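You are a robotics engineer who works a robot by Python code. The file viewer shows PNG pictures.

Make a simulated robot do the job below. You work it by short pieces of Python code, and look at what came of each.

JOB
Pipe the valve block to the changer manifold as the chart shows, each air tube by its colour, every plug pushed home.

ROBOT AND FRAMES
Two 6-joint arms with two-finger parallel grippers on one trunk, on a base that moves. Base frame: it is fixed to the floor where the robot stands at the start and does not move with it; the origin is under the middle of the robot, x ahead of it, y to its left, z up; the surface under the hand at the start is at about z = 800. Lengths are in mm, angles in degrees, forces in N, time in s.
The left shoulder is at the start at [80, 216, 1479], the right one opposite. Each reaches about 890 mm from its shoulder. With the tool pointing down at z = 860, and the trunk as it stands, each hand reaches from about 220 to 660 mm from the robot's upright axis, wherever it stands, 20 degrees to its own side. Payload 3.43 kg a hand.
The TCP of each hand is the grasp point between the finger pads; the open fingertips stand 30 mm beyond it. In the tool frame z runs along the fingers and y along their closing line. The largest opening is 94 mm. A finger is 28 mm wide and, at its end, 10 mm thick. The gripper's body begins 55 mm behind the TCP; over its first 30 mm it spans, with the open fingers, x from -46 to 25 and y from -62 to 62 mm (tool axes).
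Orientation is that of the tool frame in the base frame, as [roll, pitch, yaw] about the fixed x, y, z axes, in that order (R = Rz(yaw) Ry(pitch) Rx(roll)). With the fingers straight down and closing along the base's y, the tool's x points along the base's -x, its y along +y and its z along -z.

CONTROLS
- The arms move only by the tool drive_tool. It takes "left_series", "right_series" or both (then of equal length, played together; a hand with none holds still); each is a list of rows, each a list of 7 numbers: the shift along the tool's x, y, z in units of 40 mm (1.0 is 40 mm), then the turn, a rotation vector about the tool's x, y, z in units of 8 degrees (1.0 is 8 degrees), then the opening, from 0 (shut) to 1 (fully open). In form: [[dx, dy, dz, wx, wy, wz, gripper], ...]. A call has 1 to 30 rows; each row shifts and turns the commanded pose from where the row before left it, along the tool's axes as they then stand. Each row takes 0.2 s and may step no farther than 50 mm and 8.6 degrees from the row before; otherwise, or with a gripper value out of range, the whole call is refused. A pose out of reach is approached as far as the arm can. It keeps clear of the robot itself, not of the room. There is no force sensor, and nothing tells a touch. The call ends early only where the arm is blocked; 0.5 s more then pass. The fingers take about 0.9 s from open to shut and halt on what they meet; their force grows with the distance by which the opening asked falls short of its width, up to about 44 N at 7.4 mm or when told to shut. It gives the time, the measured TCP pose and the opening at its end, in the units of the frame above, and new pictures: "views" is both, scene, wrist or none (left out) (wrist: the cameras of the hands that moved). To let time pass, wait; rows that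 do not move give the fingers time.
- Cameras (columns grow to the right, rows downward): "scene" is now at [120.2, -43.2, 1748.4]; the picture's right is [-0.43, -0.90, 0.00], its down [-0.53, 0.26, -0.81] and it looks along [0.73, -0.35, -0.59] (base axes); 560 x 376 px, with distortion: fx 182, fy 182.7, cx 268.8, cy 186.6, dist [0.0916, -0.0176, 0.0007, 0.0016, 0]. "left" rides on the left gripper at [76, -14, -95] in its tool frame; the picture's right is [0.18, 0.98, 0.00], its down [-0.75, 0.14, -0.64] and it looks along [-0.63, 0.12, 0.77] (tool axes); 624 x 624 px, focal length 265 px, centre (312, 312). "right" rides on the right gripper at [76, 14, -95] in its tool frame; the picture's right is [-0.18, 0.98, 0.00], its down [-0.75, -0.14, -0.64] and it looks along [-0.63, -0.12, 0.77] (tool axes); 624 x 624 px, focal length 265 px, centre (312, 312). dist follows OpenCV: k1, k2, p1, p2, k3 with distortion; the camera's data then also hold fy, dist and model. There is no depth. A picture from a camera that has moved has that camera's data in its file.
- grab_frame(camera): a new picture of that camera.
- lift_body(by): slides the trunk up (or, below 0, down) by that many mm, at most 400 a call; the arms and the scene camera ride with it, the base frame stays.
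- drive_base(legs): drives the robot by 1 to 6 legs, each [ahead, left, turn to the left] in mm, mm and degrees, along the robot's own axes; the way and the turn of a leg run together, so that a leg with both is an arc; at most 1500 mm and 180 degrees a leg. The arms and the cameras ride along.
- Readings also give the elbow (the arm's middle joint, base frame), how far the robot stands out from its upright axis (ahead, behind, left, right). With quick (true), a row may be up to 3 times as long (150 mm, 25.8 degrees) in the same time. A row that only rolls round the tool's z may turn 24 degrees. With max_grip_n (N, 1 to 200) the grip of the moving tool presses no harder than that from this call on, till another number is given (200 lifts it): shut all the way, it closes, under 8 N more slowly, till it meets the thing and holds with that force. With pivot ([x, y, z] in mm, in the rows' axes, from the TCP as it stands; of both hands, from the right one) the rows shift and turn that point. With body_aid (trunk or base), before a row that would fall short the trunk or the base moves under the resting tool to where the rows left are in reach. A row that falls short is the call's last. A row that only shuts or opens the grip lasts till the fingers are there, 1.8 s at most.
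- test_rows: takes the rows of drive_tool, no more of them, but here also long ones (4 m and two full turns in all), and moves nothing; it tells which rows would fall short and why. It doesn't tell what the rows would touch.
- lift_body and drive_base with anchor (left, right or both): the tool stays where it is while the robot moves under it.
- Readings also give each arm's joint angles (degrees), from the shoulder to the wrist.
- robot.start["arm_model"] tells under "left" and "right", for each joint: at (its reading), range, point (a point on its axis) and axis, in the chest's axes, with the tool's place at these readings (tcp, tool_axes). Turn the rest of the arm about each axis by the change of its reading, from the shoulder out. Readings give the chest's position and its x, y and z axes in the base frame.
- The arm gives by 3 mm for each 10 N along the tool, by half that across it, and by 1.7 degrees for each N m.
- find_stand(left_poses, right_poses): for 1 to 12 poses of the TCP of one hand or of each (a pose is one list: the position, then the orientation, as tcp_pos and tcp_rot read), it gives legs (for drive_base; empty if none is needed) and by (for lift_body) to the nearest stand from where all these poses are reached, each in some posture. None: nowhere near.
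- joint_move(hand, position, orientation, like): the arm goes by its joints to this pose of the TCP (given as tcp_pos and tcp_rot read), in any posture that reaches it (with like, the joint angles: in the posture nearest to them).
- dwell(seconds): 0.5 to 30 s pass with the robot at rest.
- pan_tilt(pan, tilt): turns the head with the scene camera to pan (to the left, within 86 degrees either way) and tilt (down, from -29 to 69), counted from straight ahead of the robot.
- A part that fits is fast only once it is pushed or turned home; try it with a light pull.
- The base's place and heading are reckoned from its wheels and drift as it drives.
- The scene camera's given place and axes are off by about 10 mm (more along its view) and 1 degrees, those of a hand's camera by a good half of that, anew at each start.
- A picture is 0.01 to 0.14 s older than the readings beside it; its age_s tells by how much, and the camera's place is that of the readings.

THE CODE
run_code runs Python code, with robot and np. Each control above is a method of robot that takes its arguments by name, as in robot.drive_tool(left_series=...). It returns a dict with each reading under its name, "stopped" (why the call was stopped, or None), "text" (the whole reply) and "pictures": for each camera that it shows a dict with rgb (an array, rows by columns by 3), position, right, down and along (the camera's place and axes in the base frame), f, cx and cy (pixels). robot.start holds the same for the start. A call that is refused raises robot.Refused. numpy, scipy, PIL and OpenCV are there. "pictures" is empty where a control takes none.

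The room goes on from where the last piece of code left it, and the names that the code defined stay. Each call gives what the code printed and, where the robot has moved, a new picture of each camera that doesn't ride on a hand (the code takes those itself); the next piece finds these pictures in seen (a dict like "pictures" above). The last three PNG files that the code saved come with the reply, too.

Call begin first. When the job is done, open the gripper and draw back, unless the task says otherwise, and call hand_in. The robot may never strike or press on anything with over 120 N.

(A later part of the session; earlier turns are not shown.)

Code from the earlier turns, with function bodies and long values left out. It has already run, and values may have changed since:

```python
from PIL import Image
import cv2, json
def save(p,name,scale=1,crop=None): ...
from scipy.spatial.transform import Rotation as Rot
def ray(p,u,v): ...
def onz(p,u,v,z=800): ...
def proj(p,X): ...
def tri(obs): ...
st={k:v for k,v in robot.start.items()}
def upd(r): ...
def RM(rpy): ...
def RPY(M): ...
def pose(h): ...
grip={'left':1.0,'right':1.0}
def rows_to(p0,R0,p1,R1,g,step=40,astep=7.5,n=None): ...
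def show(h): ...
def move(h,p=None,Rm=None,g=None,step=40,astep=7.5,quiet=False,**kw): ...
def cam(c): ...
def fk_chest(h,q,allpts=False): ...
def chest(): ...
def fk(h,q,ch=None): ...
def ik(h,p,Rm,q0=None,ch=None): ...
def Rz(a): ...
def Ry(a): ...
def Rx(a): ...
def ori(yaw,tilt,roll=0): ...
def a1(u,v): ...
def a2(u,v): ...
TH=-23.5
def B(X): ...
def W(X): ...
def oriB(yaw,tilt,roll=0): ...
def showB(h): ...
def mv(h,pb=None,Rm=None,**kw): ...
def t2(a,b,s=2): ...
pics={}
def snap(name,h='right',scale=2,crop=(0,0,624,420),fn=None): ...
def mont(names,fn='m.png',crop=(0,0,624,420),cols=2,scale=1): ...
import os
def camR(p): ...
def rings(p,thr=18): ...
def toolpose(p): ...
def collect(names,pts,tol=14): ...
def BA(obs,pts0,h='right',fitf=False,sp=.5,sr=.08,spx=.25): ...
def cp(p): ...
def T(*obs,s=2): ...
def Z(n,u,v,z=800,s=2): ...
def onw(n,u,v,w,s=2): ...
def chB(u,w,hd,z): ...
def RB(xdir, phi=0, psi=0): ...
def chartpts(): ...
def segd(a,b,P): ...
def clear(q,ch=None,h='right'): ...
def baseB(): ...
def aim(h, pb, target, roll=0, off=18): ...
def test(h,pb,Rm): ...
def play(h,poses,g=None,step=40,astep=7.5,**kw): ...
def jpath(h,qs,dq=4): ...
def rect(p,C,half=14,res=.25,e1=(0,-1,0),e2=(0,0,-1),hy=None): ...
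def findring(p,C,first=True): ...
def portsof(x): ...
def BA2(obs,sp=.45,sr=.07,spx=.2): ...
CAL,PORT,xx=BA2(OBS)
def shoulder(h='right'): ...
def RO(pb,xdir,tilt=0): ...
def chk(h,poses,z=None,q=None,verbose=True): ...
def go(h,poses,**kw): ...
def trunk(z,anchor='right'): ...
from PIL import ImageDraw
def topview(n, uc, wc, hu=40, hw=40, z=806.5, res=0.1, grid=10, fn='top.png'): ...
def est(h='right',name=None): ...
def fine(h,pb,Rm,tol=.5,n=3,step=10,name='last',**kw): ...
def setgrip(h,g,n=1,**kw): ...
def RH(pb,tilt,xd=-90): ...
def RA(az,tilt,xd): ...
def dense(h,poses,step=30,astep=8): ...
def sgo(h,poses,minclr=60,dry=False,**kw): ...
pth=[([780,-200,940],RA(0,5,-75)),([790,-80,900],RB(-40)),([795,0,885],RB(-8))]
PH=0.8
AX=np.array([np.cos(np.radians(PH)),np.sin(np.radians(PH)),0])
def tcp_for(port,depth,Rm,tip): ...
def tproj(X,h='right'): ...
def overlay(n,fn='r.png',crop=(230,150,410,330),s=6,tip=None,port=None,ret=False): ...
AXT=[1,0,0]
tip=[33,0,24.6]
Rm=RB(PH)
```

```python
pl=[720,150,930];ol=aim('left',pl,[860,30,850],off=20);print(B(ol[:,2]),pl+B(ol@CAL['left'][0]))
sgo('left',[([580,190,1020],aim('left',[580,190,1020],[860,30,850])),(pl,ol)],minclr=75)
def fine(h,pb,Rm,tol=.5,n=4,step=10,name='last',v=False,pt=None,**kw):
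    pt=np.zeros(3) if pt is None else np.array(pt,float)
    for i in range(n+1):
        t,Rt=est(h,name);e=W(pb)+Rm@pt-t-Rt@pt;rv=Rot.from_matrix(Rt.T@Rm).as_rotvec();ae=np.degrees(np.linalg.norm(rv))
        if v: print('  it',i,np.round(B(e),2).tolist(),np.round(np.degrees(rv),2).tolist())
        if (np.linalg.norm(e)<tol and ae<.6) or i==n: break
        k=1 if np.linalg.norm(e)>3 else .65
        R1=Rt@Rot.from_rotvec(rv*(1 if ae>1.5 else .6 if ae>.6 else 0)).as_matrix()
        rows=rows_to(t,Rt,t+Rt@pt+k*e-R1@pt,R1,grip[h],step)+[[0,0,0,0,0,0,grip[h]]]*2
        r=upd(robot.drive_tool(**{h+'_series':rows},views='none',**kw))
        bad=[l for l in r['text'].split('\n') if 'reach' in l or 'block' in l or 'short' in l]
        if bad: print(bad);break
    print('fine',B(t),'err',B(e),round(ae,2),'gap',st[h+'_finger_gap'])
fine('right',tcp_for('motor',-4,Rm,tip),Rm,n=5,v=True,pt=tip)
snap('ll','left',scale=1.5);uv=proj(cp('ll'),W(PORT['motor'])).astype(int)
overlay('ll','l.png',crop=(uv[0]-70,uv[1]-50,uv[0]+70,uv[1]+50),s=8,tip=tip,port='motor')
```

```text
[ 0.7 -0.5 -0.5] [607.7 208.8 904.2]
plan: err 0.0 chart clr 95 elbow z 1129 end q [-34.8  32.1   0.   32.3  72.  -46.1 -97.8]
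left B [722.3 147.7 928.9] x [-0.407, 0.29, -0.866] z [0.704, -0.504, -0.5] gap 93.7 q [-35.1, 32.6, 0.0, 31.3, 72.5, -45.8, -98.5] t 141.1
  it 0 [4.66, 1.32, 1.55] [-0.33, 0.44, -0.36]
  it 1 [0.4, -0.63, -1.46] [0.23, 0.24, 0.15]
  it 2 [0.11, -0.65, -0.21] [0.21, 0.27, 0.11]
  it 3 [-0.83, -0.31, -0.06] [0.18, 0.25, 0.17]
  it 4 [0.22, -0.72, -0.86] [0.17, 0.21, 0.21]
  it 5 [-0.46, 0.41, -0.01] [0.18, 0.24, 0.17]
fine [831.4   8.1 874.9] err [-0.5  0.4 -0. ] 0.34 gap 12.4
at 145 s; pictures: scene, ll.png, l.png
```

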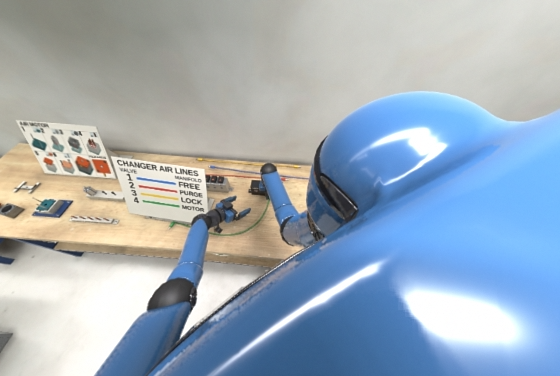

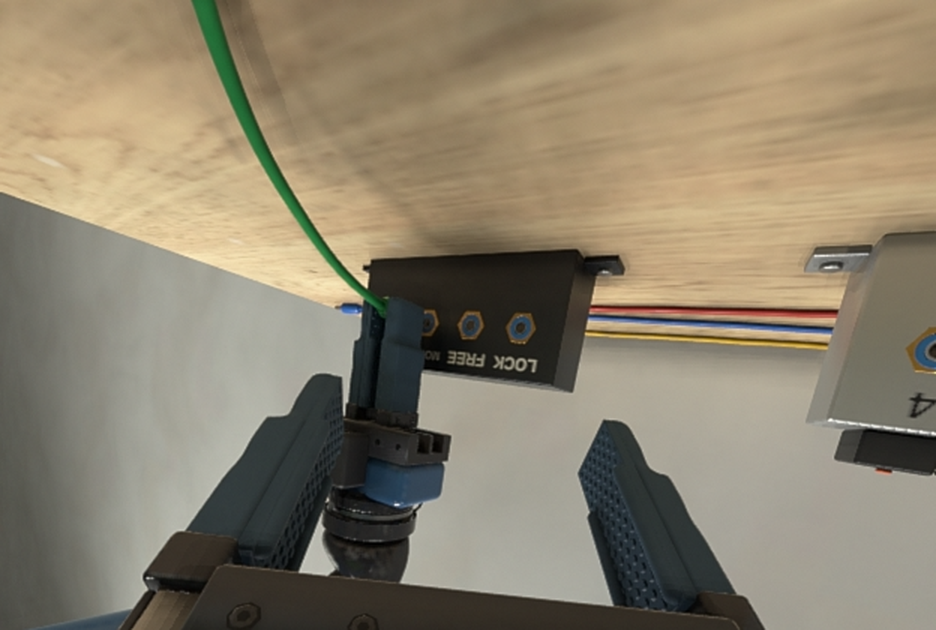

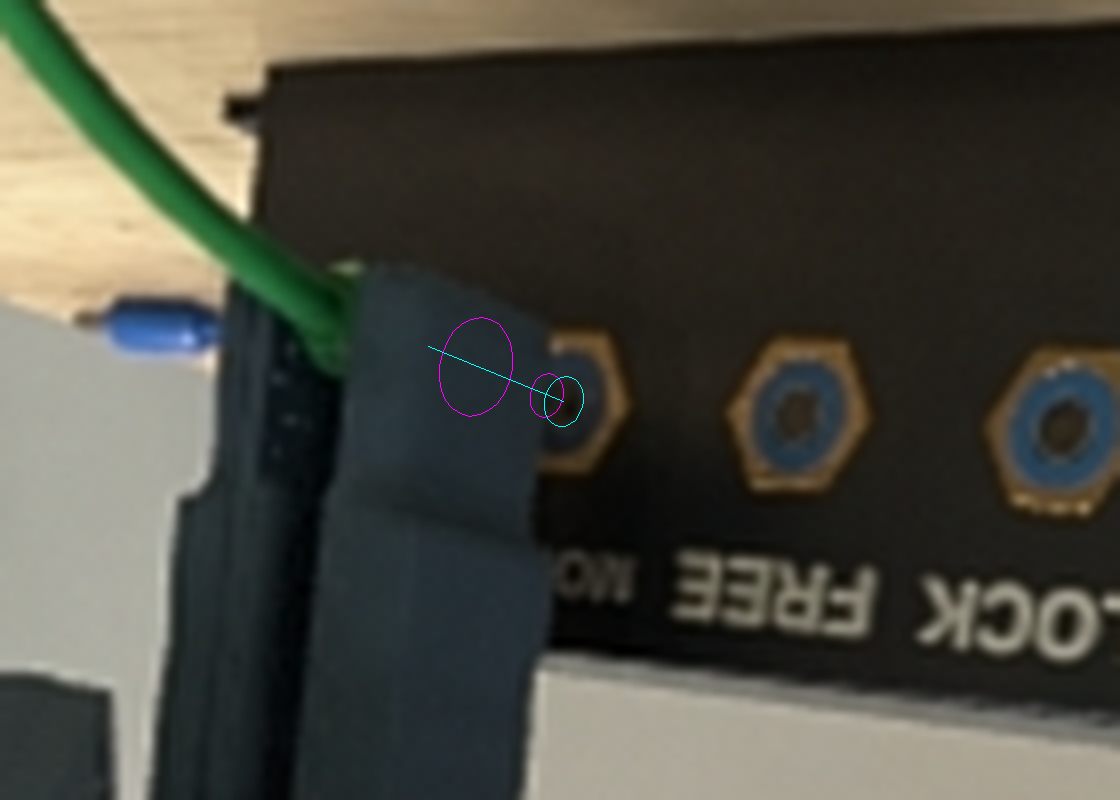

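```python
def tipstate(port,name='last'):
    t,Rt=est('right',name);X=B(t+Rt@np.array(tip,float))-PORT[port];ax=B(Rt@np.array(AXT,float))
    return np.array([X@AX,X@np.array([-AX[1],AX[0],0]),X[2]]),np.array([np.degrees(np.arctan2(ax[1],ax[0]))-PH,np.degrees(np.arcsin(ax[2]))])
def nudge(db,h='right',hold=1,n=1):
    t,Rt=pose(h);d=Rt.T@W(np.array(db,float))/40/n
    r=upd(robot.drive_tool(**{h+'_series':[[*map(float,d),0,0,0,grip[h]]]*n+[[0,0,0,0,0,0,grip[h]]]*hold},views='none'))
    bad=[l for l in r['text'].split('\n') if 'reach' in l or 'block' in l or 'short' in l]
    if bad: print(bad)
    return r
cmd=None
def push(port,steps,maxlag=3.0,reset=False):
    global cmd
    if reset or cmd is None: cmd=tipstate(port)[0][0]
    for s in steps:
        nudge(s*AX);cmd+=s;x,a=tipstate(port)
        print('cmd %.1f'%cmd,'tip',x,'ang',a,'lag %.1f'%(cmd-x[0]),'gap',st['right_finger_gap'])
        if abs(cmd-x[0])>maxlag: return False
    return True
push('motor',[2.5,2,2,2,2,2,2,2,2],reset=True)
snap('ll','left',fn='tmp.png');os.remove('tmp.png')
overlay('ll','l.png',crop=(uv[0]-70,uv[1]-50,uv[0]+70,uv[1]+50),s=6,tip=tip,port='motor');overlay('last',tip=tip,port='motor',s=4)
```

```text
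cmd -1.0 tip [-2.4 -0.9 -0.3] ang [ 0.1 -0.4] lag 1.3 gap 12.4
cmd 1.0 tip [ 0.9 -0.7 -0.9] ang [ 0.1 -0.4] lag 0.1 gap 12.4
cmd 3.0 tip [ 1.4 -1.1 -0.1] ang [ 0.2 -0.5] lag 1.5 gap 12.4
cmd 5.0 tip [ 3.2  0.8 -0.9] ang [ 0.1 -0.4] lag 1.7 gap 12.4
cmd 7.0 tip [ 4.7  1.6 -0.2] ang [-0.1 -0.3] lag 2.3 gap 12.4
cmd 9.0 tip [ 5.5  0.1 -0.2] ang [ 0.1 -0.5] lag 3.4 gap 12.4
at 148 s; pictures: scene, l.png, r.png
```

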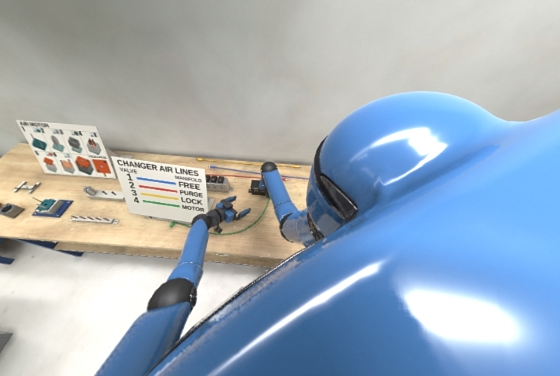

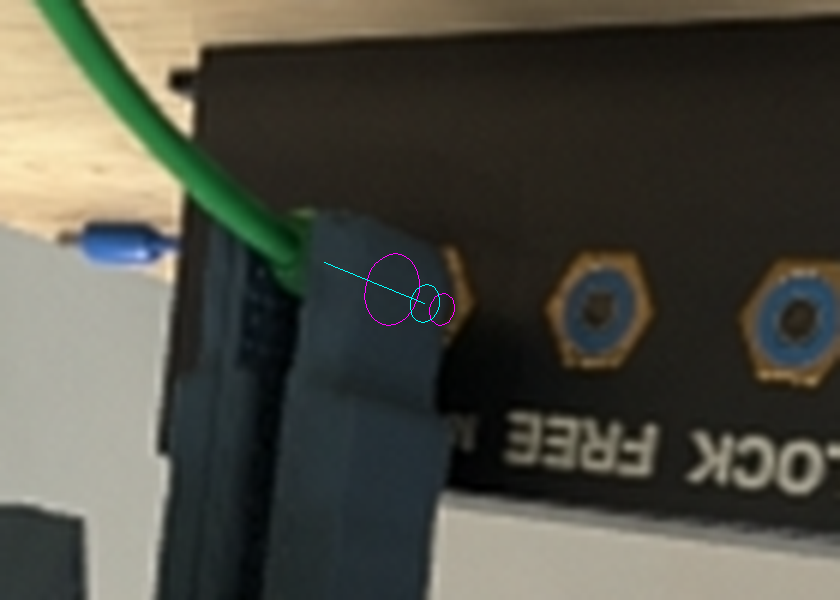

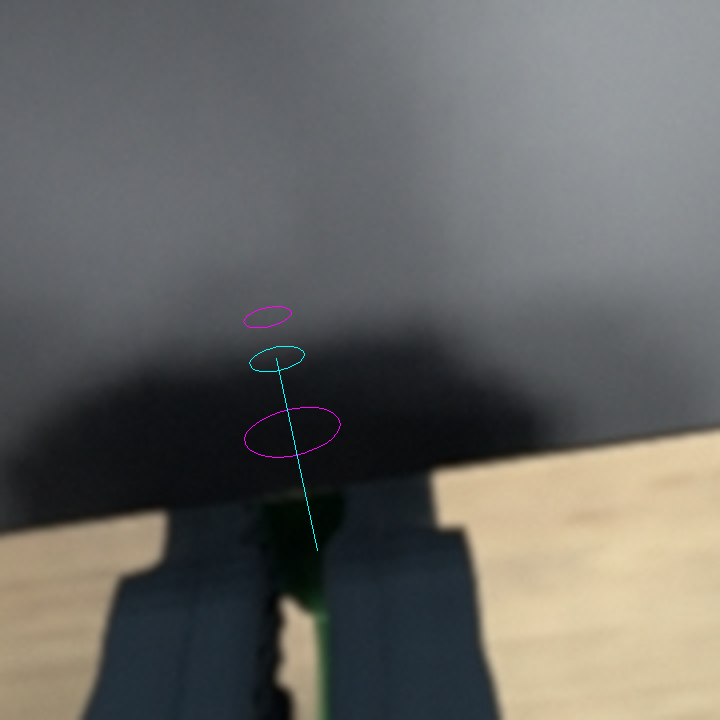

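```python
push('motor',[2]*7,maxlag=6.5)
snap('ll','left',fn='tmp.png');os.remove('tmp.png')
overlay('ll','l.png',crop=(uv[0]-70,uv[1]-50,uv[0]+70,uv[1]+50),s=6,tip=tip,port='motor');overlay('last',tip=tip,port='motor',s=4)
```

```text
cmd 11.0 tip [ 8.5  0.1 -1.2] ang [-0.  -0.4] lag 2.5 gap 12.4
cmd 13.0 tip [ 9.6  0.  -1.7] ang [ 0.  -0.5] lag 3.3 gap 12.4
cmd 15.0 tip [10.2  0.5  0. ] ang [-0.  -0.7] lag 4.8 gap 12.4
cmd 17.0 tip [11.   0.2 -1.1] ang [-0.1 -0.8] lag 5.9 gap 12.4
cmd 19.0 tip [11.5  0.5 -0.6] ang [-0.  -0.9] lag 7.4 gap 12.4
at 151 s; pictures: scene, l.png, r.png
```

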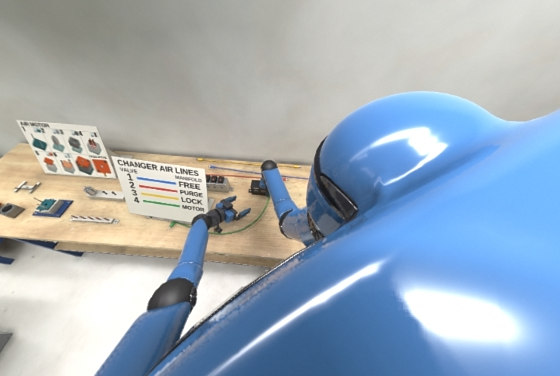

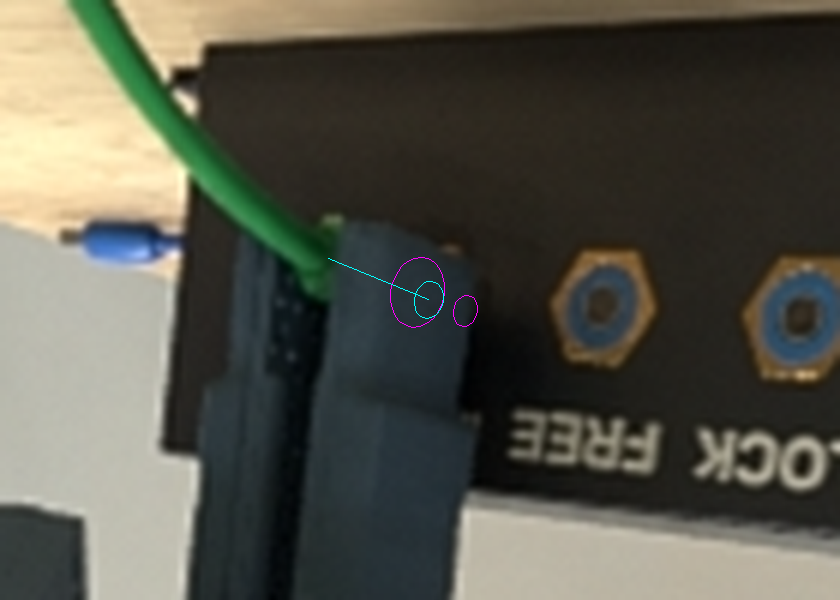

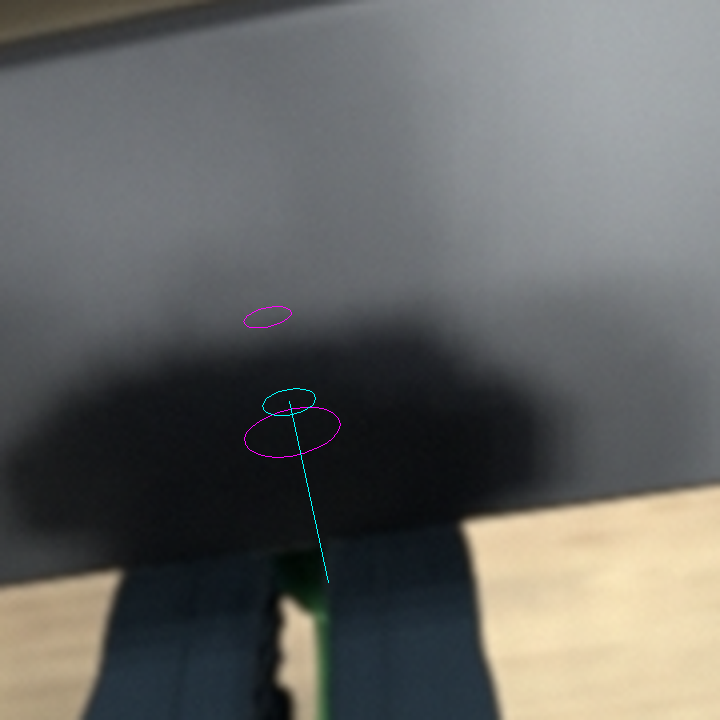

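```python
print(B(st['chest position']),st['robot x, y, heading'])
push('motor',[1.5]*3,maxlag=10)
print(B(st['chest position']),st['robot x, y, heading'])
snap('ll','left',fn='tmp.png');os.remove('tmp.png')
overlay('ll','l.png',crop=(uv[0]-70,uv[1]-50,uv[0]+70,uv[1]+50),s=6,tip=tip,port='motor');overlay('last',tip=tip,port='motor',s=4)
```

```text
[ 219.3  -87.6 1489.1] [166.9, -167.8, 28.2]
cmd 20.5 tip [15.5  0.1  0.2] ang [ 0.1 -0.6] lag 5.0 gap 12.4
cmd 22.0 tip [16.7 -0.5 -1. ] ang [ 0.  -0.8] lag 5.2 gap 12.4
cmd 23.5 tip [16.8 -0.4 -1. ] ang [-0.  -0.9] lag 6.7 gap 12.4
[ 219.2  -87.7 1489.1] [166.9, -167.8, 28.2]
at 153 s; pictures: scene, l.png, r.png
```

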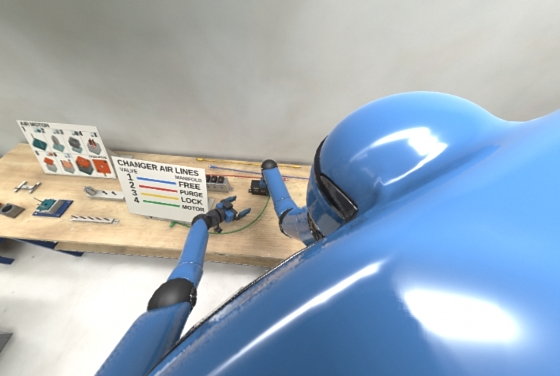

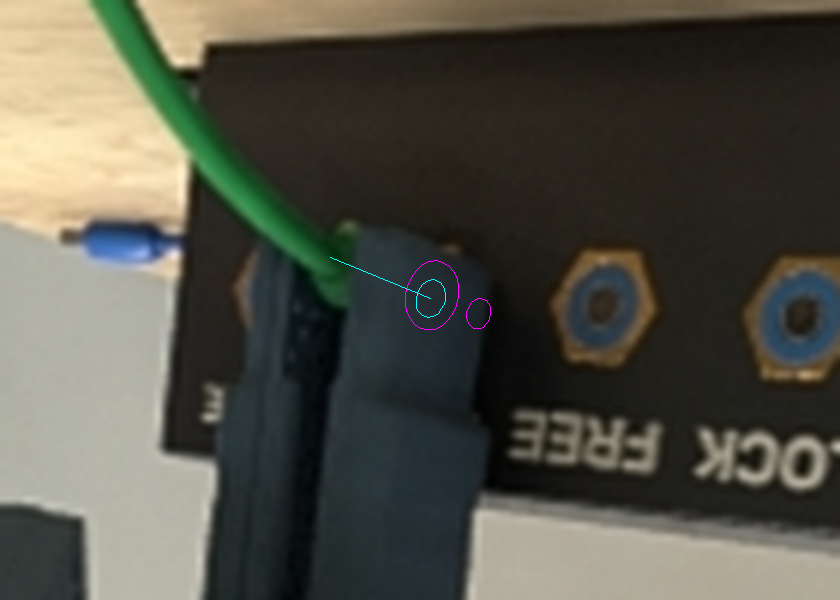

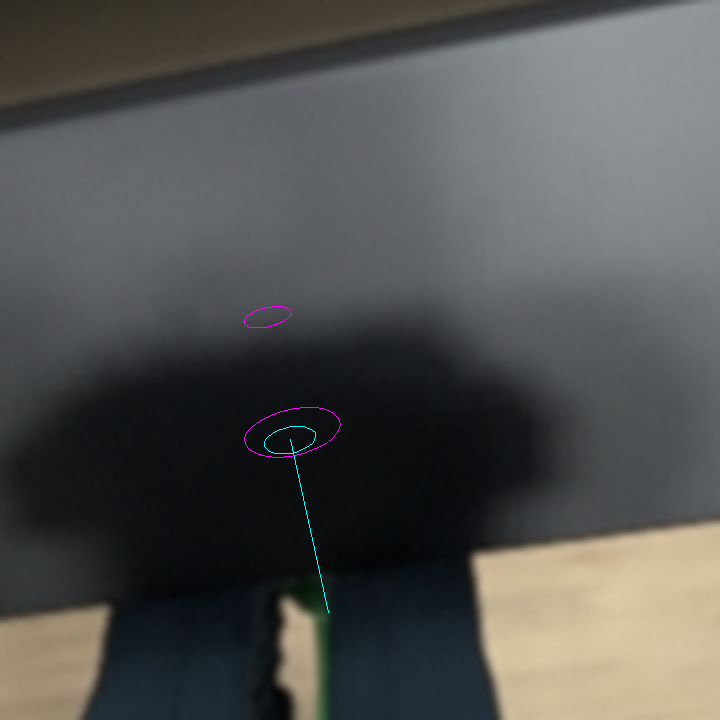

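```python
push('motor',[1.5],maxlag=10)
push('motor',[-3,-3,-2,-2,-1.5],maxlag=10)
```

```text
cmd 25.0 tip [16.4  0.2 -1.3] ang [ 0.1 -0.9] lag 8.5 gap 12.4
cmd 22.0 tip [16.4  0.2 -1.1] ang [ 0.1 -0.8] lag 5.6 gap 12.4
cmd 19.0 tip [16.4  0.5 -1.4] ang [-0.1 -0.4] lag 2.5 gap 12.4
cmd 17.0 tip [16.   0.1 -1. ] ang [-0.1 -0.1] lag 1.0 gap 12.4
cmd 15.0 tip [16.3 -0.1 -0.8] ang [-0.1  0.1] lag -1.4 gap 12.4
cmd 13.5 tip [16.3 -0.1 -0.8] ang [-0.1  0.1] lag -2.9 gap 12.4
at 156 s; pictures: scene
```

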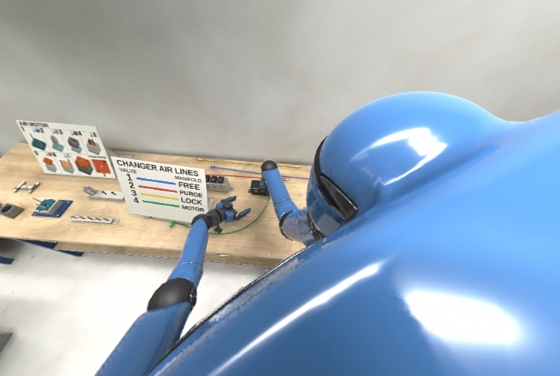

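```python
push('motor',[2.3],maxlag=10)
setgrip('right',.27,2)
nudge([-4,0,0]);nudge([-2,0,60],n=3)
snap('ll','left',fn='tmp.png');os.remove('tmp.png')
overlay('ll','l.png',crop=(uv[0]-70,uv[1]-50,uv[0]+70,uv[1]+50),s=8,port='motor')
sgo('left',[([580,190,1050],aim('left',[580,190,1050],[860,30,850])),([470,330,1130],aim('left',[470,330,1130],[650,330,800],off=8))],minclr=75)
snap('ll','left')
```

```text
cmd 15.8 tip [16.3 -0.2 -0.8] ang [0. 0.] lag -0.6 gap 12.4
gap 25.5
plan: err 0.0 chart clr 106 elbow z 1129 end q [ -13.     4.8    0.   124.7   17.1 -101.9  -25.8]
left B [ 468.4  330.6 1129. ] x [-0.849, -0.083, -0.521] z [0.519, 0.046, -0.854] gap 93.7 q [-12.6, 4.7, 0.0, 124.8, 17.3, -102.0, -25.9] t 161.3
at 161 s; pictures: scene, l.png, ll.png
```

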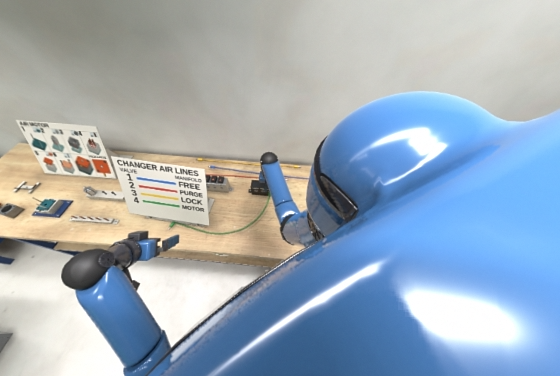

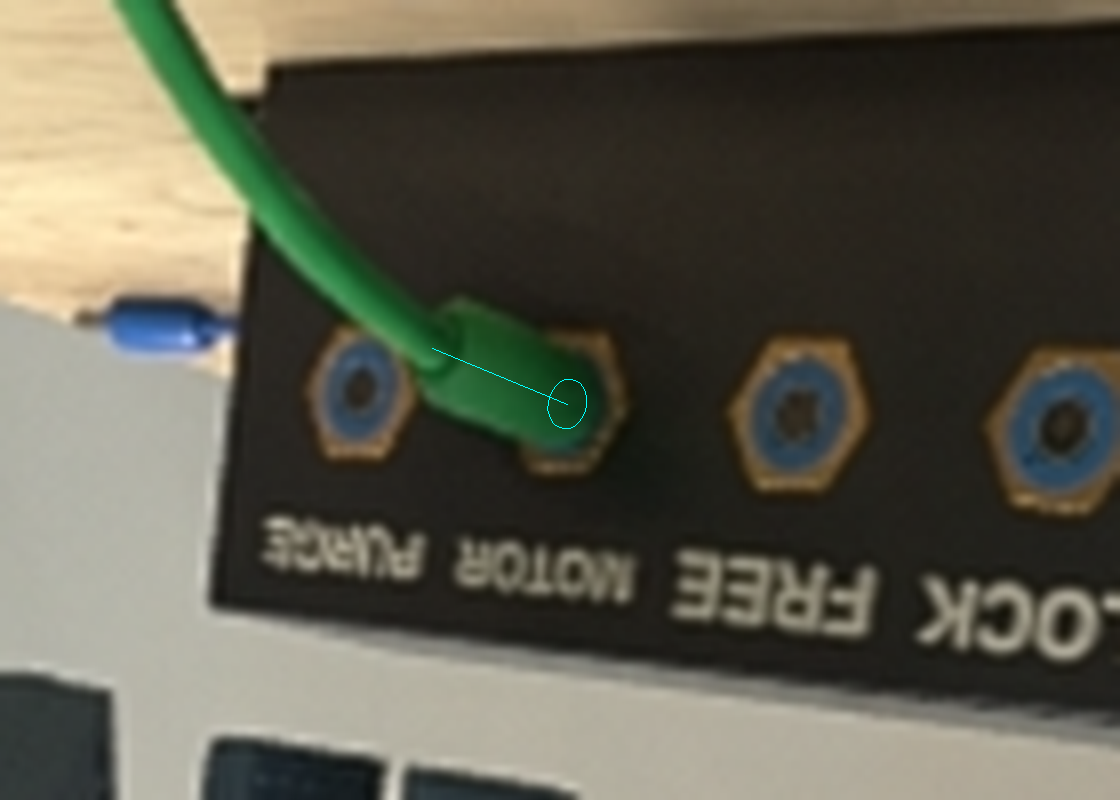

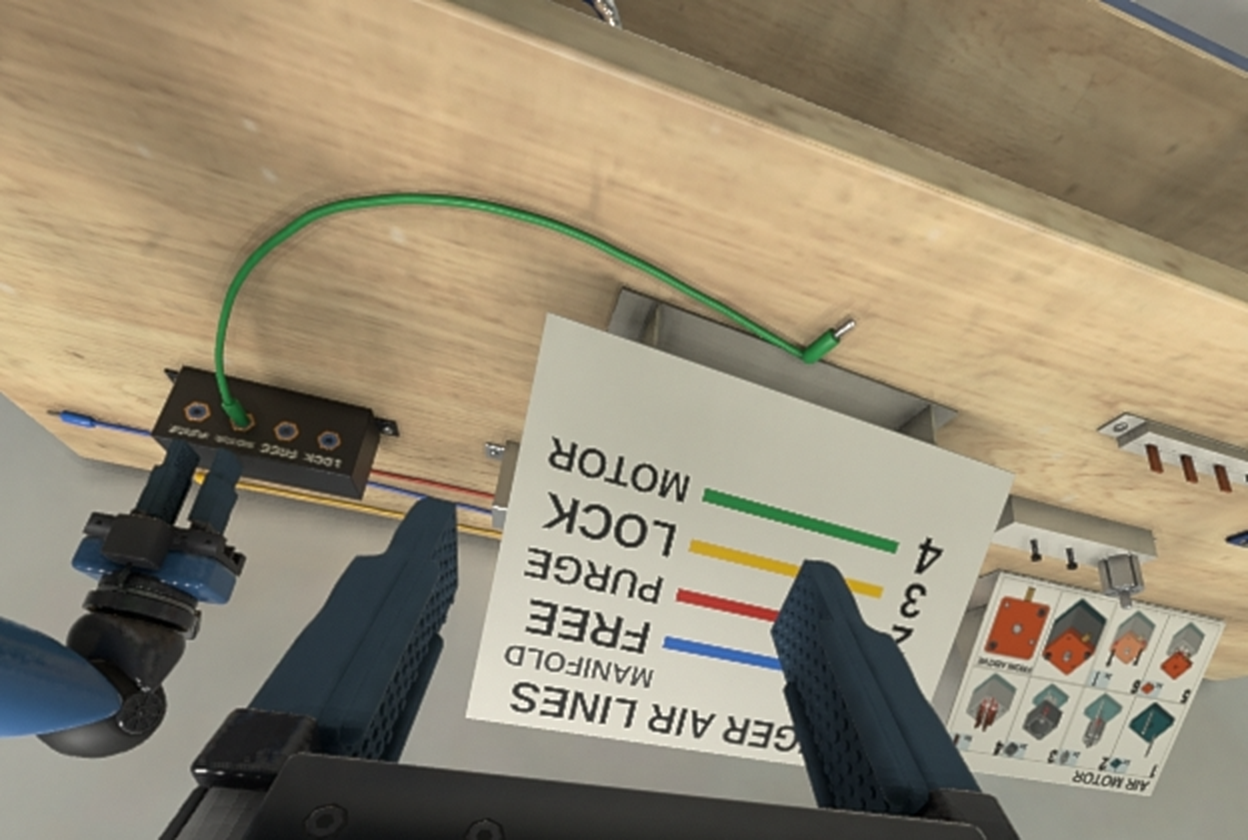

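```python
topview('ll',700,250,200,350,z=803,res=.55,grid=50,fn='top.png')
pl=[530,440,960];sgo('left',[(pl,aim('left',pl,[635,510,805],off=15))],minclr=75)
snap('ll','left',fn='tmp.png');os.remove('tmp.png');topview('ll',640,490,50,70,z=806,res=.13,fn='top2.png')
```

```text
plan: err 0.0 chart clr 190 elbow z 1130 end q [-15.3   8.2   0.   84.7  -3.9 -52.5   6. ]
left B [531.5 439.4 959.2] x [-0.575, -0.494, -0.652] z [0.491, 0.429, -0.758] gap 93.7 q [-15.3, 8.5, 0.0, 84.5, -3.9, -52.5, 5.6] t 163.1
at 163 s; pictures: scene, top.png, top2.png
```

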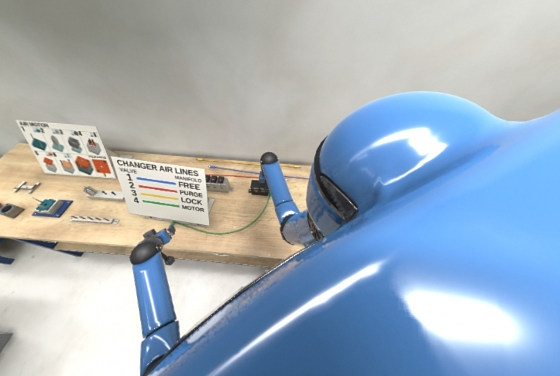

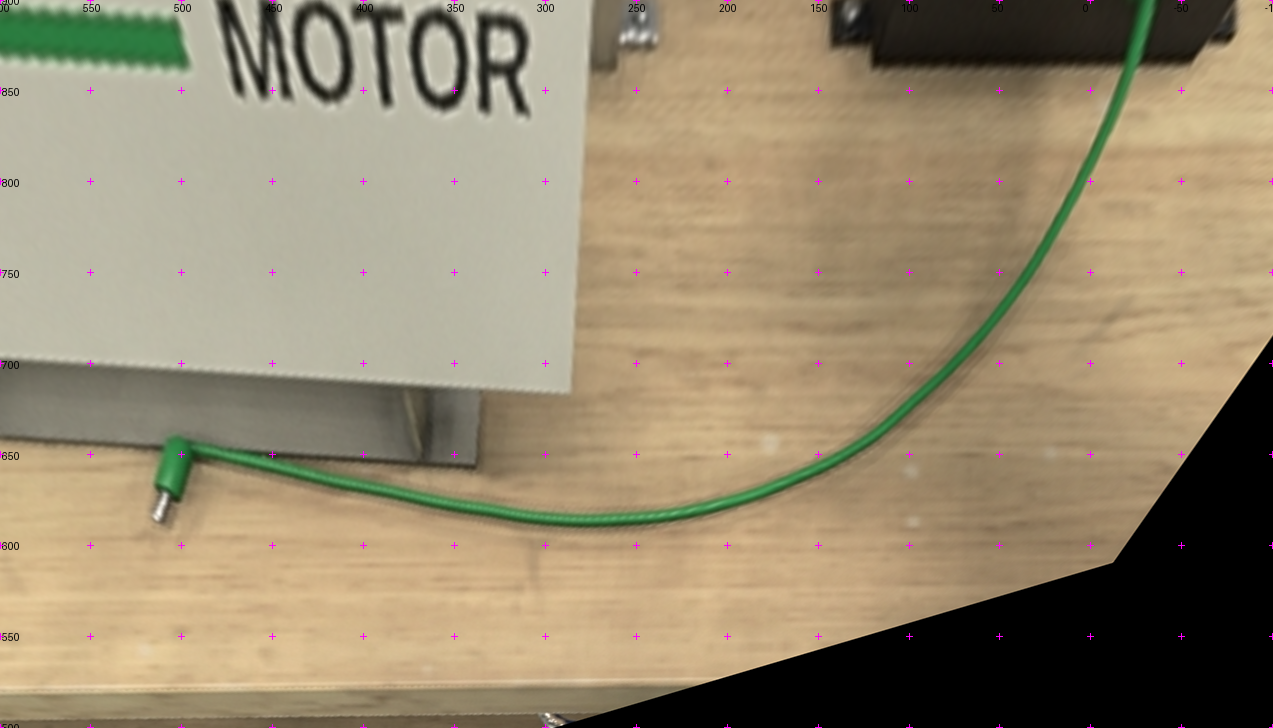

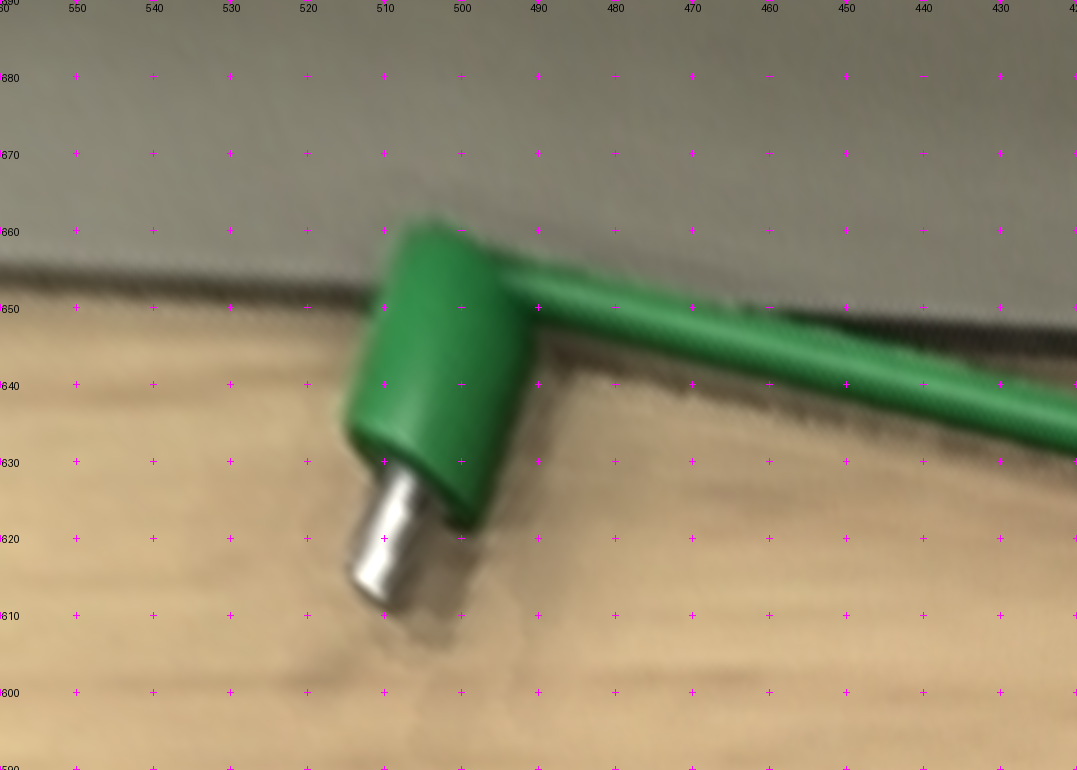

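```python
from scipy.optimize import minimize
def cmask(im,col):
    im=im.astype(np.float32)+3;s=im.sum(-1);r,g,b=im[...,0]/s,im[...,1]/s,im[...,2]/s
    v={'green':(g-np.maximum(r,b)+.04)/.16,'red':(r-g-.08)/.25,'blue':(b-r+.08)/.36,'yellow':(g-b-.10)/.16}[col]
    return np.clip(v,0,1)
ANG=np.linspace(0,2*np.pi,20,endpoint=False)
def plugpolys(p,F,ax):
    # F: centre of body front face (bench), ax: unit axis towards the tip
    e2=np.cross([0,0,1.],ax);e2/=np.linalg.norm(e2);e3=np.cross(ax,e2);circ=np.cos(ANG)[:,None]*e2+np.sin(ANG)[:,None]*e3
    def hull(secs):
        X=np.vstack([F+s*ax+r*circ for s,r in secs]);uv=proj(p,X@Rz(TH).T).astype(np.float32);return cv2.convexHull(uv)[:,0]
    return hull([(0,6.2),(-.7,6.6),(-23,6.6),(-29,3.5)]),hull([(0,3),(15.5,3),(16,2.5)])
def hv(hd,el=0): return np.array([np.cos(np.radians(hd))*np.cos(np.radians(el)),np.sin(np.radians(hd))*np.cos(np.radians(el)),np.sin(np.radians(el))])
def fitplug(n,col,F0,hd0,z=806.6,fn='fit.png',search=8):
    p=cp(n);uv=proj(p,W([F0[0],F0[1],z]));dist=np.linalg.norm(W([F0[0],F0[1],z])-p['position']);rad=int(50*265/dist)+8;ss=max(2,int(dist/50))
    x0,y0=int(uv[0])-rad,int(uv[1])-rad
    im=np.asarray(Image.fromarray(np.asarray(p['rgb']).astype(np.uint8)).crop((x0,y0,x0+2*rad,y0+2*rad)))
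    m=cv2.resize(cmask(im,col),None,fx=ss,fy=ss,interpolation=cv2.INTER_LINEAR)
    def rend(x):
        F=np.array([x[0],x[1],z]);ax=hv(x[2]);b,s=plugpolys(p,F,ax);M=np.zeros(m.shape,np.uint8)
        cv2.fillConvexPoly(M,np.round(((b-[x0,y0])*ss-.5)*16).astype(np.int32),255,cv2.LINE_AA,4)
        if (B(p['position'])-F)@ax>0: cv2.fillConvexPoly(M,np.round(((s-[x0,y0])*ss-.5)*16).astype(np.int32),0,cv2.LINE_AA,4)
        return cv2.GaussianBlur(M.astype(np.float32)/255,(0,0),ss*.8)
    def cost(x): return float(((rend(x)-m)**2).sum())
    c=[(cost([F0[0]+a,F0[1]+b,hd0+h]),[F0[0]+a,F0[1]+b,hd0+h]) for a in np.arange(-search,search+1,4) for b in np.arange(-search,search+1,4) for h in(-15,0,15)]
    x=np.array(min(c)[1],float)
    for sc in (3,1): x=minimize(cost,x,method='Nelder-Mead',options=dict(initial_simplex=x+np.vstack([np.zeros(3),np.diag([sc,sc,3*sc])]),xatol=.03,fatol=.05)).x
    s=max(2,int(700/(2*rad)));I=Image.fromarray(im).resize((2*rad*s,2*rad*s),Image.LANCZOS);d=ImageDraw.Draw(I)
    for poly in plugpolys(p,np.array([x[0],x[1],z]),hv(x[2])):
        pts=[tuple((q-[x0,y0])*s) for q in poly];d.line(pts+pts[:1],fill=(255,0,255))
    if fn: I.save(fn)
    print('plug',col,'front',x[:2],'heading %.1f'%x[2]);return np.array([x[0],x[1],z]),x[2]
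fitplug('g1','green',[940,198],-85,fn='fit0.png')
F,hd=fitplug('ll','green',[627,506],162)
```

```text
plug green front [942.  196.3] heading -90.7
plug green front [628.8 506.6] heading 156.6
at 163 s; pictures: fit0.png, fit.png
```

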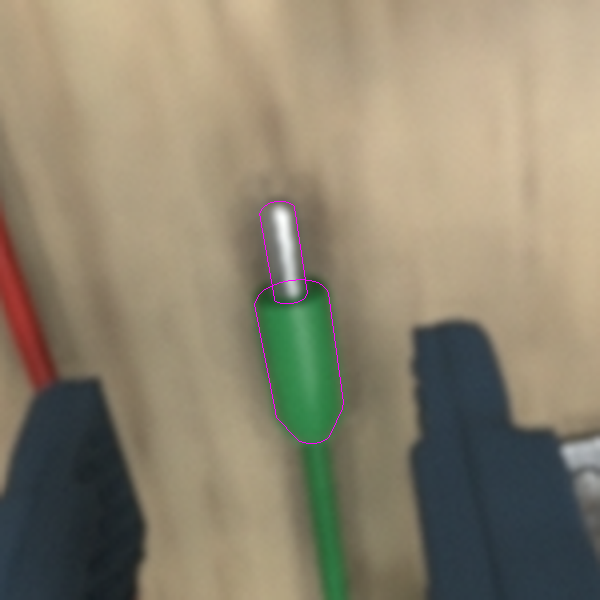

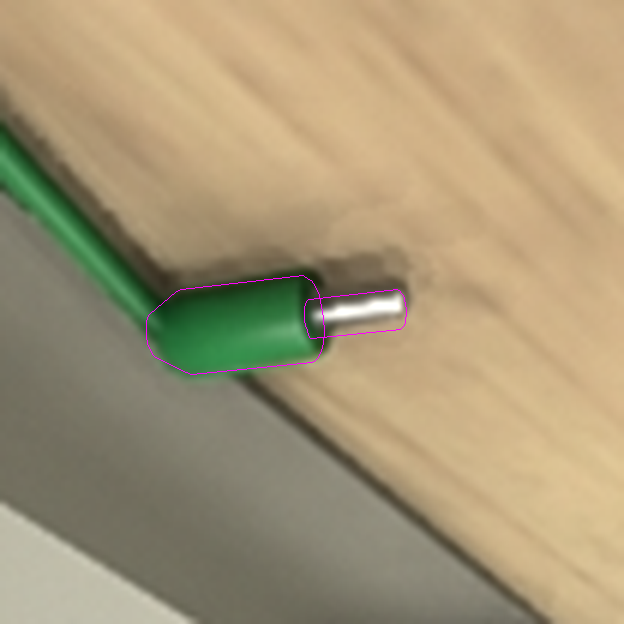

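```python
pr=[860,-200,1200]
sgo('right',[([846,0,1000],RA(20,10,-20)),(pr,RA(-5,45,-60))])
Rl=RB(hd)@Ry(-40);corner=F+hv(hd)*(-5);corner[2]=801.2;pg=corner-B(Rl@np.array([14,0,30.]));print(pg)
ppre=pg-B(Rl[:,2])*50+[0,0,10];print(ppre)
chk('left',[(ppre,Rl),(pg,Rl)],1260)
sgo('left',[([500,470,1170],aim('left',[500,470,1170],[700,600,930]))])
trunk(1260,None)
grip['left']=.27
sgo('left',[(ppre+[0,0,30],Rl),(ppre,Rl)],minclr=50)
est('left','ll');F,hd=fitplug('ll','green',F,hd)
```

```text
plan: err 0.0 chart clr 283 elbow z 1128 end q [  58.     0.8    0.   138.5    0.9  -94.3 -125.8]
right B [ 862.8 -199.4 1203.3] x [0.338, -0.85, 0.404] z [0.7, -0.06, -0.712] gap 25.5 q [57.7, 1.6, 0.0, 138.4, 0.6, -95.4, -125.7] t 166.1
[625.5 508.1 833.2]
[596.  520.8 881.5]
[596.  520.8 881.5] [ -0.6  43.3   0.   56.4  38.3 -87.6 -71.9] err 0.0 clr 241 101 elbow [ 274.7  324.5 1021.8]
[625.5 508.1 833.2] [ -3.5  46.3   0.   41.9  38.8 -76.9 -76.8] err 0.0 clr 189 50 elbow [ 293.7  324.5 1036.9]
plan: err 0.0 chart clr 204 elbow z 1137 end q [ -8.2  18.9   0.  111.5   3.8 -95.   -4.9]
left B [ 500.   472.  1172.4] x [-0.648, -0.495, -0.579] z [0.461, 0.35, -0.815] gap 93.7 q [-7.9, 19.4, 0.0, 111.6, 3.9, -95.7, -4.9] t 167.7
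chest [168.8, -169.5, 1260.9]
right B [ 863.1 -199.2  973.1] x [0.338, -0.85, 0.404] z [0.7, -0.06, -0.712] gap 25.5 q [57.6, 1.5, 0.0, 138.3, 0.5, -95.2, -125.7] t 171.1
left B [499.2 471.9 943.9] x [-0.647, -0.494, -0.581] z [0.461, 0.353, -0.814] gap 93.7 q [-7.9, 19.3, 0.0, 111.5, 3.9, -95.5, -4.9] t 171.1
plan: err 0.0 chart clr 101 elbow z 936 end q [ -0.4  43.6   0.   55.7  38.3 -87.4 -72.3]
left B [598.  520.9 879.3] x [-0.699, 0.304, -0.647] z [0.591, -0.263, -0.763] gap 25.6 q [-0.5, 43.5, 0.0, 55.6, 38.7, -87.6, -72.5] t 173.4
plug green front [628.9 505.7] heading 160.8
at 173 s; pictures: scene, fit.png
```

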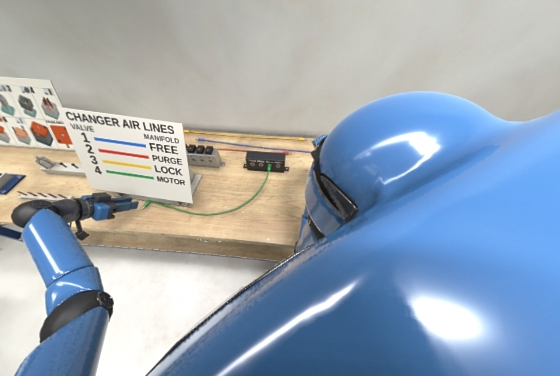

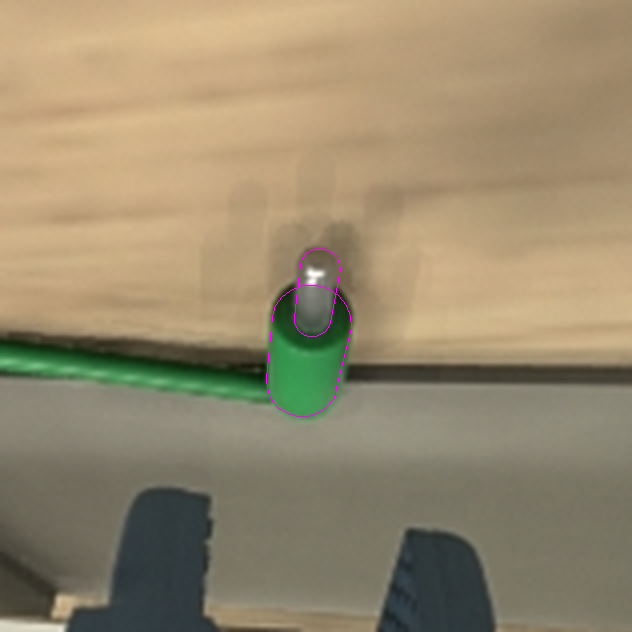

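```python
hd=159;Rl=RB(hd)@Ry(-40);corner=F+hv(hd)*(-4);corner[2]=801.5;pg=corner-B(Rl@np.array([14,0,30.]));print(pg)
fine('left',pg-B(Rl[:,2])*20+[0,0,3],Rl,n=2,tol=1,name='ll')
fine('left',pg,Rl,n=2,tol=.8,step=6,name='l1')
setgrip('left',0,2);est('left','l2')
p0=B(pose('left')[0]);go('left',[(p0+[-12,4,10],Rl),(p0+[-45,10,30],Rl)],step=10);est('left','l3')
mont(['l1','l2','l3'],crop=(212,170,412,370),scale=2.5,cols=3)
```

```text
[624.7 507.3 833.5]
fine [612.3 512.  852.2] err [ 0.4 -0.  -0.4] 0.23 gap 25.6
fine [624.5 507.1 833.1] err [0.1 0.3 0.4] 0.24 gap 25.6
gap 11.9
left B [578.  516.7 864.3] x [-0.715, 0.273, -0.644] z [0.601, -0.231, -0.765] gap 11.9 q [0.4, 39.0, 0.0, 61.1, 37.9, -87.1, -70.5] t 180.0
at 180 s; pictures: scene, m.png
```

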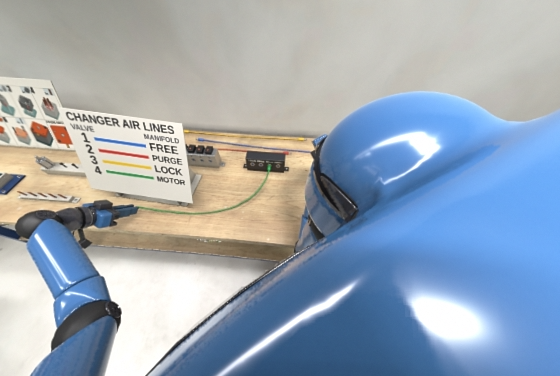

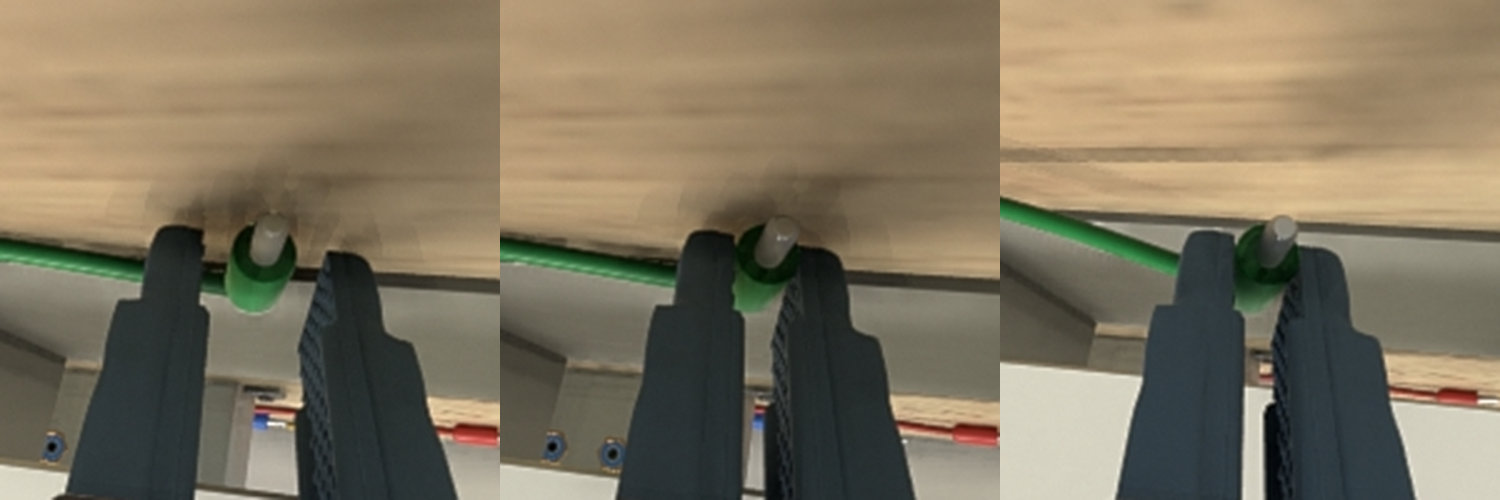

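```python
def RLp(h): return RB(h)@Ry(-40)
pth=[([570,330,880],RLp(150)),([590,180,880],RLp(140)),([680,110,870],RLp(122))]
sgo('left',pth,minclr=55,step=20,astep=5);est('left','l3');save(pics['l3'],'l.png',1.5,(0,0,624,420))
```

```text
plan: err 0.0 chart clr 107 elbow z 917 end q [-39.1  28.8   0.   79.6  37.4 -92.3 -63.6]
left B [680.  107.1 867.9] x [-0.407, 0.651, -0.641] z [0.341, -0.543, -0.767] gap 11.9 q [-39.5, 28.7, 0.0, 79.5, 37.2, -91.8, -63.4] t 185.4
at 185 s; pictures: scene, l.png
```

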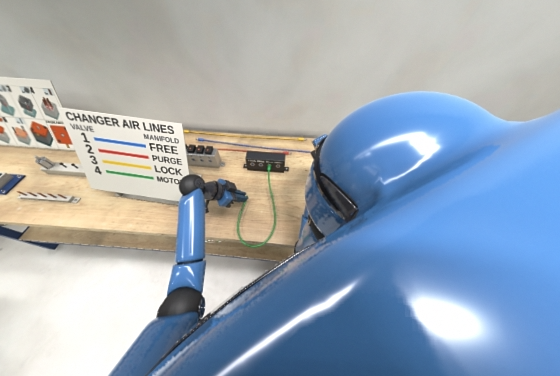

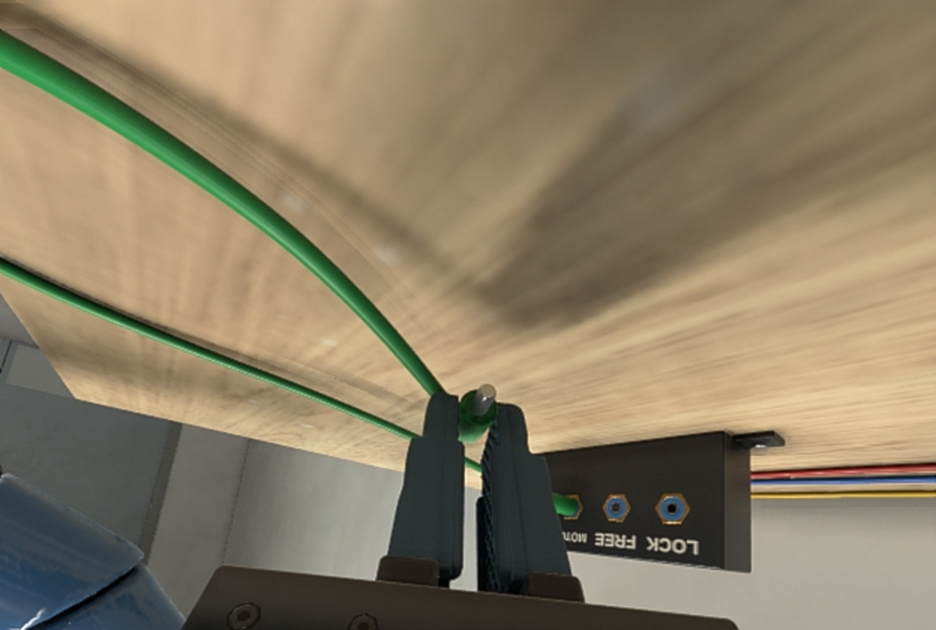

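```python
sgo('left',[([745,110,860],RLp(122)),([745,110,836],RLp(122))],minclr=60,step=12,astep=5)
setgrip('left',.3,3)
sgo('left',[([725,112,900],RLp(125))],minclr=55,step=15);est('left','l3');save(pics['l3'],'l.png',1.5,(0,0,624,420))
```

```text
plan: err 0.0 chart clr 69 elbow z 974 end q [-40.5  40.7   0.   52.8  37.7 -79.6 -71.6]
left B [745.8 112.6 836.2] x [-0.408, 0.65, -0.641] z [0.341, -0.543, -0.767] gap 11.9 q [-40.4, 40.9, 0.0, 52.6, 37.6, -79.5, -71.7] t 187.5
gap 28.1
plan: err 0.0 chart clr 78 elbow z 992 end q [-40.2  36.4   0.   72.   36.1 -90.  -60.5]
left B [722.7 112.  898.3] x [-0.436, 0.632, -0.64] z [0.366, -0.525, -0.768] gap 28.1 q [-40.3, 36.3, 0.0, 72.2, 36.0, -90.1, -60.7] t 189.9
at 190 s; pictures: scene, l.png
```

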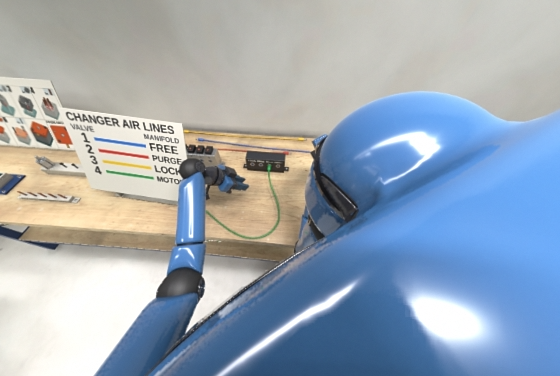

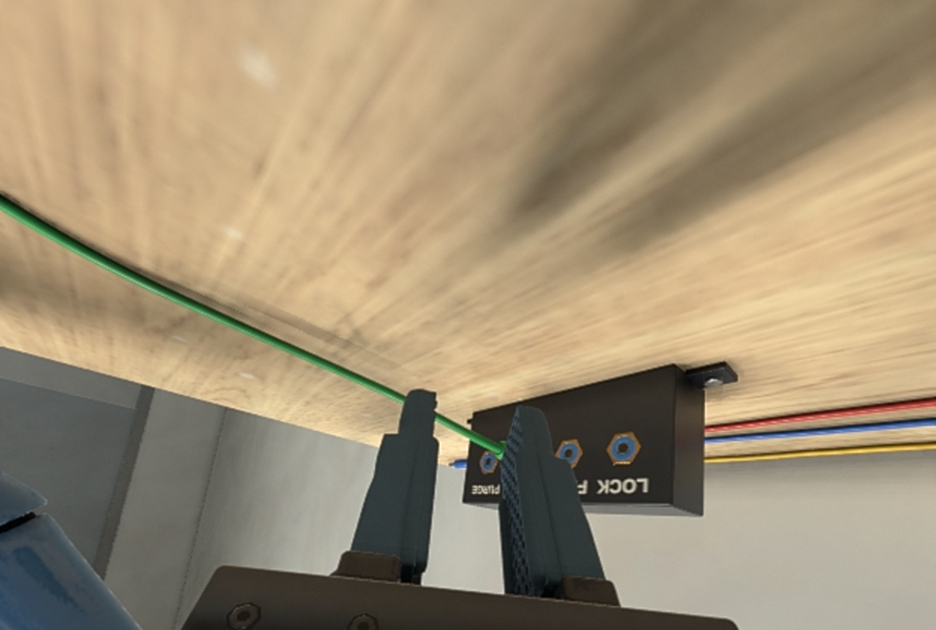

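```python
grip['left']=1
sgo('left',[([680,90,930],aim('left',[680,90,930],[800,60,800]))],minclr=55)
trunk(1400,None)
pl=[640,130,1030];sgo('left',[(pl,aim('left',pl,[700,200,800],off=12))],minclr=55)
snap('ll','left');topview('ll',700,200,200,250,z=804,res=.45,grid=50)
```

```text
plan: err 0.0 chart clr 121 elbow z 933 end q [-52.1  20.    0.  104.5   4.  -82.8  -5. ]
left B [681.9  90.9 930.9] x [-0.738, 0.08, -0.67] z [0.667, -0.072, -0.742] gap 93.8 q [-52.2, 20.2, 0.0, 104.2, 3.9, -82.5, -4.8] t 191.7
chest [169.3, -169.1, 1398.6]
right B [ 864.7 -198.3 1110.6] x [0.337, -0.85, 0.405] z [0.699, -0.063, -0.713] gap 25.5 q [57.5, 1.6, 0.0, 138.3, 0.5, -95.3, -125.7] t 193.9
left B [ 681.8   89.6 1068. ] x [-0.738, 0.084, -0.669] z [0.665, -0.076, -0.743] gap 93.8 q [-52.1, 20.3, 0.0, 104.2, 4.1, -82.6, -5.1] t 193.9
plan: err 0.0 chart clr 208 elbow z 1071 end q [ -57.7   27.7    0.    91.3  -23.1 -106.9   56.3]
!! left hand out of reach, approached as far as the arm can: row 6 (row 6: the arm would meet the robot's body; short by 7.0 mm and 7.0 degrees)
left B [ 660.5  110.1 1051.1] x [-0.735, -0.399, -0.548] z [0.507, 0.212, -0.835] gap 93.8 q [-57.0, 22.1, 0.0, 101.6, -14.8, -93.5, 27.8] t 195.4
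at 195 s; pictures: scene, ll.png, top.png
```

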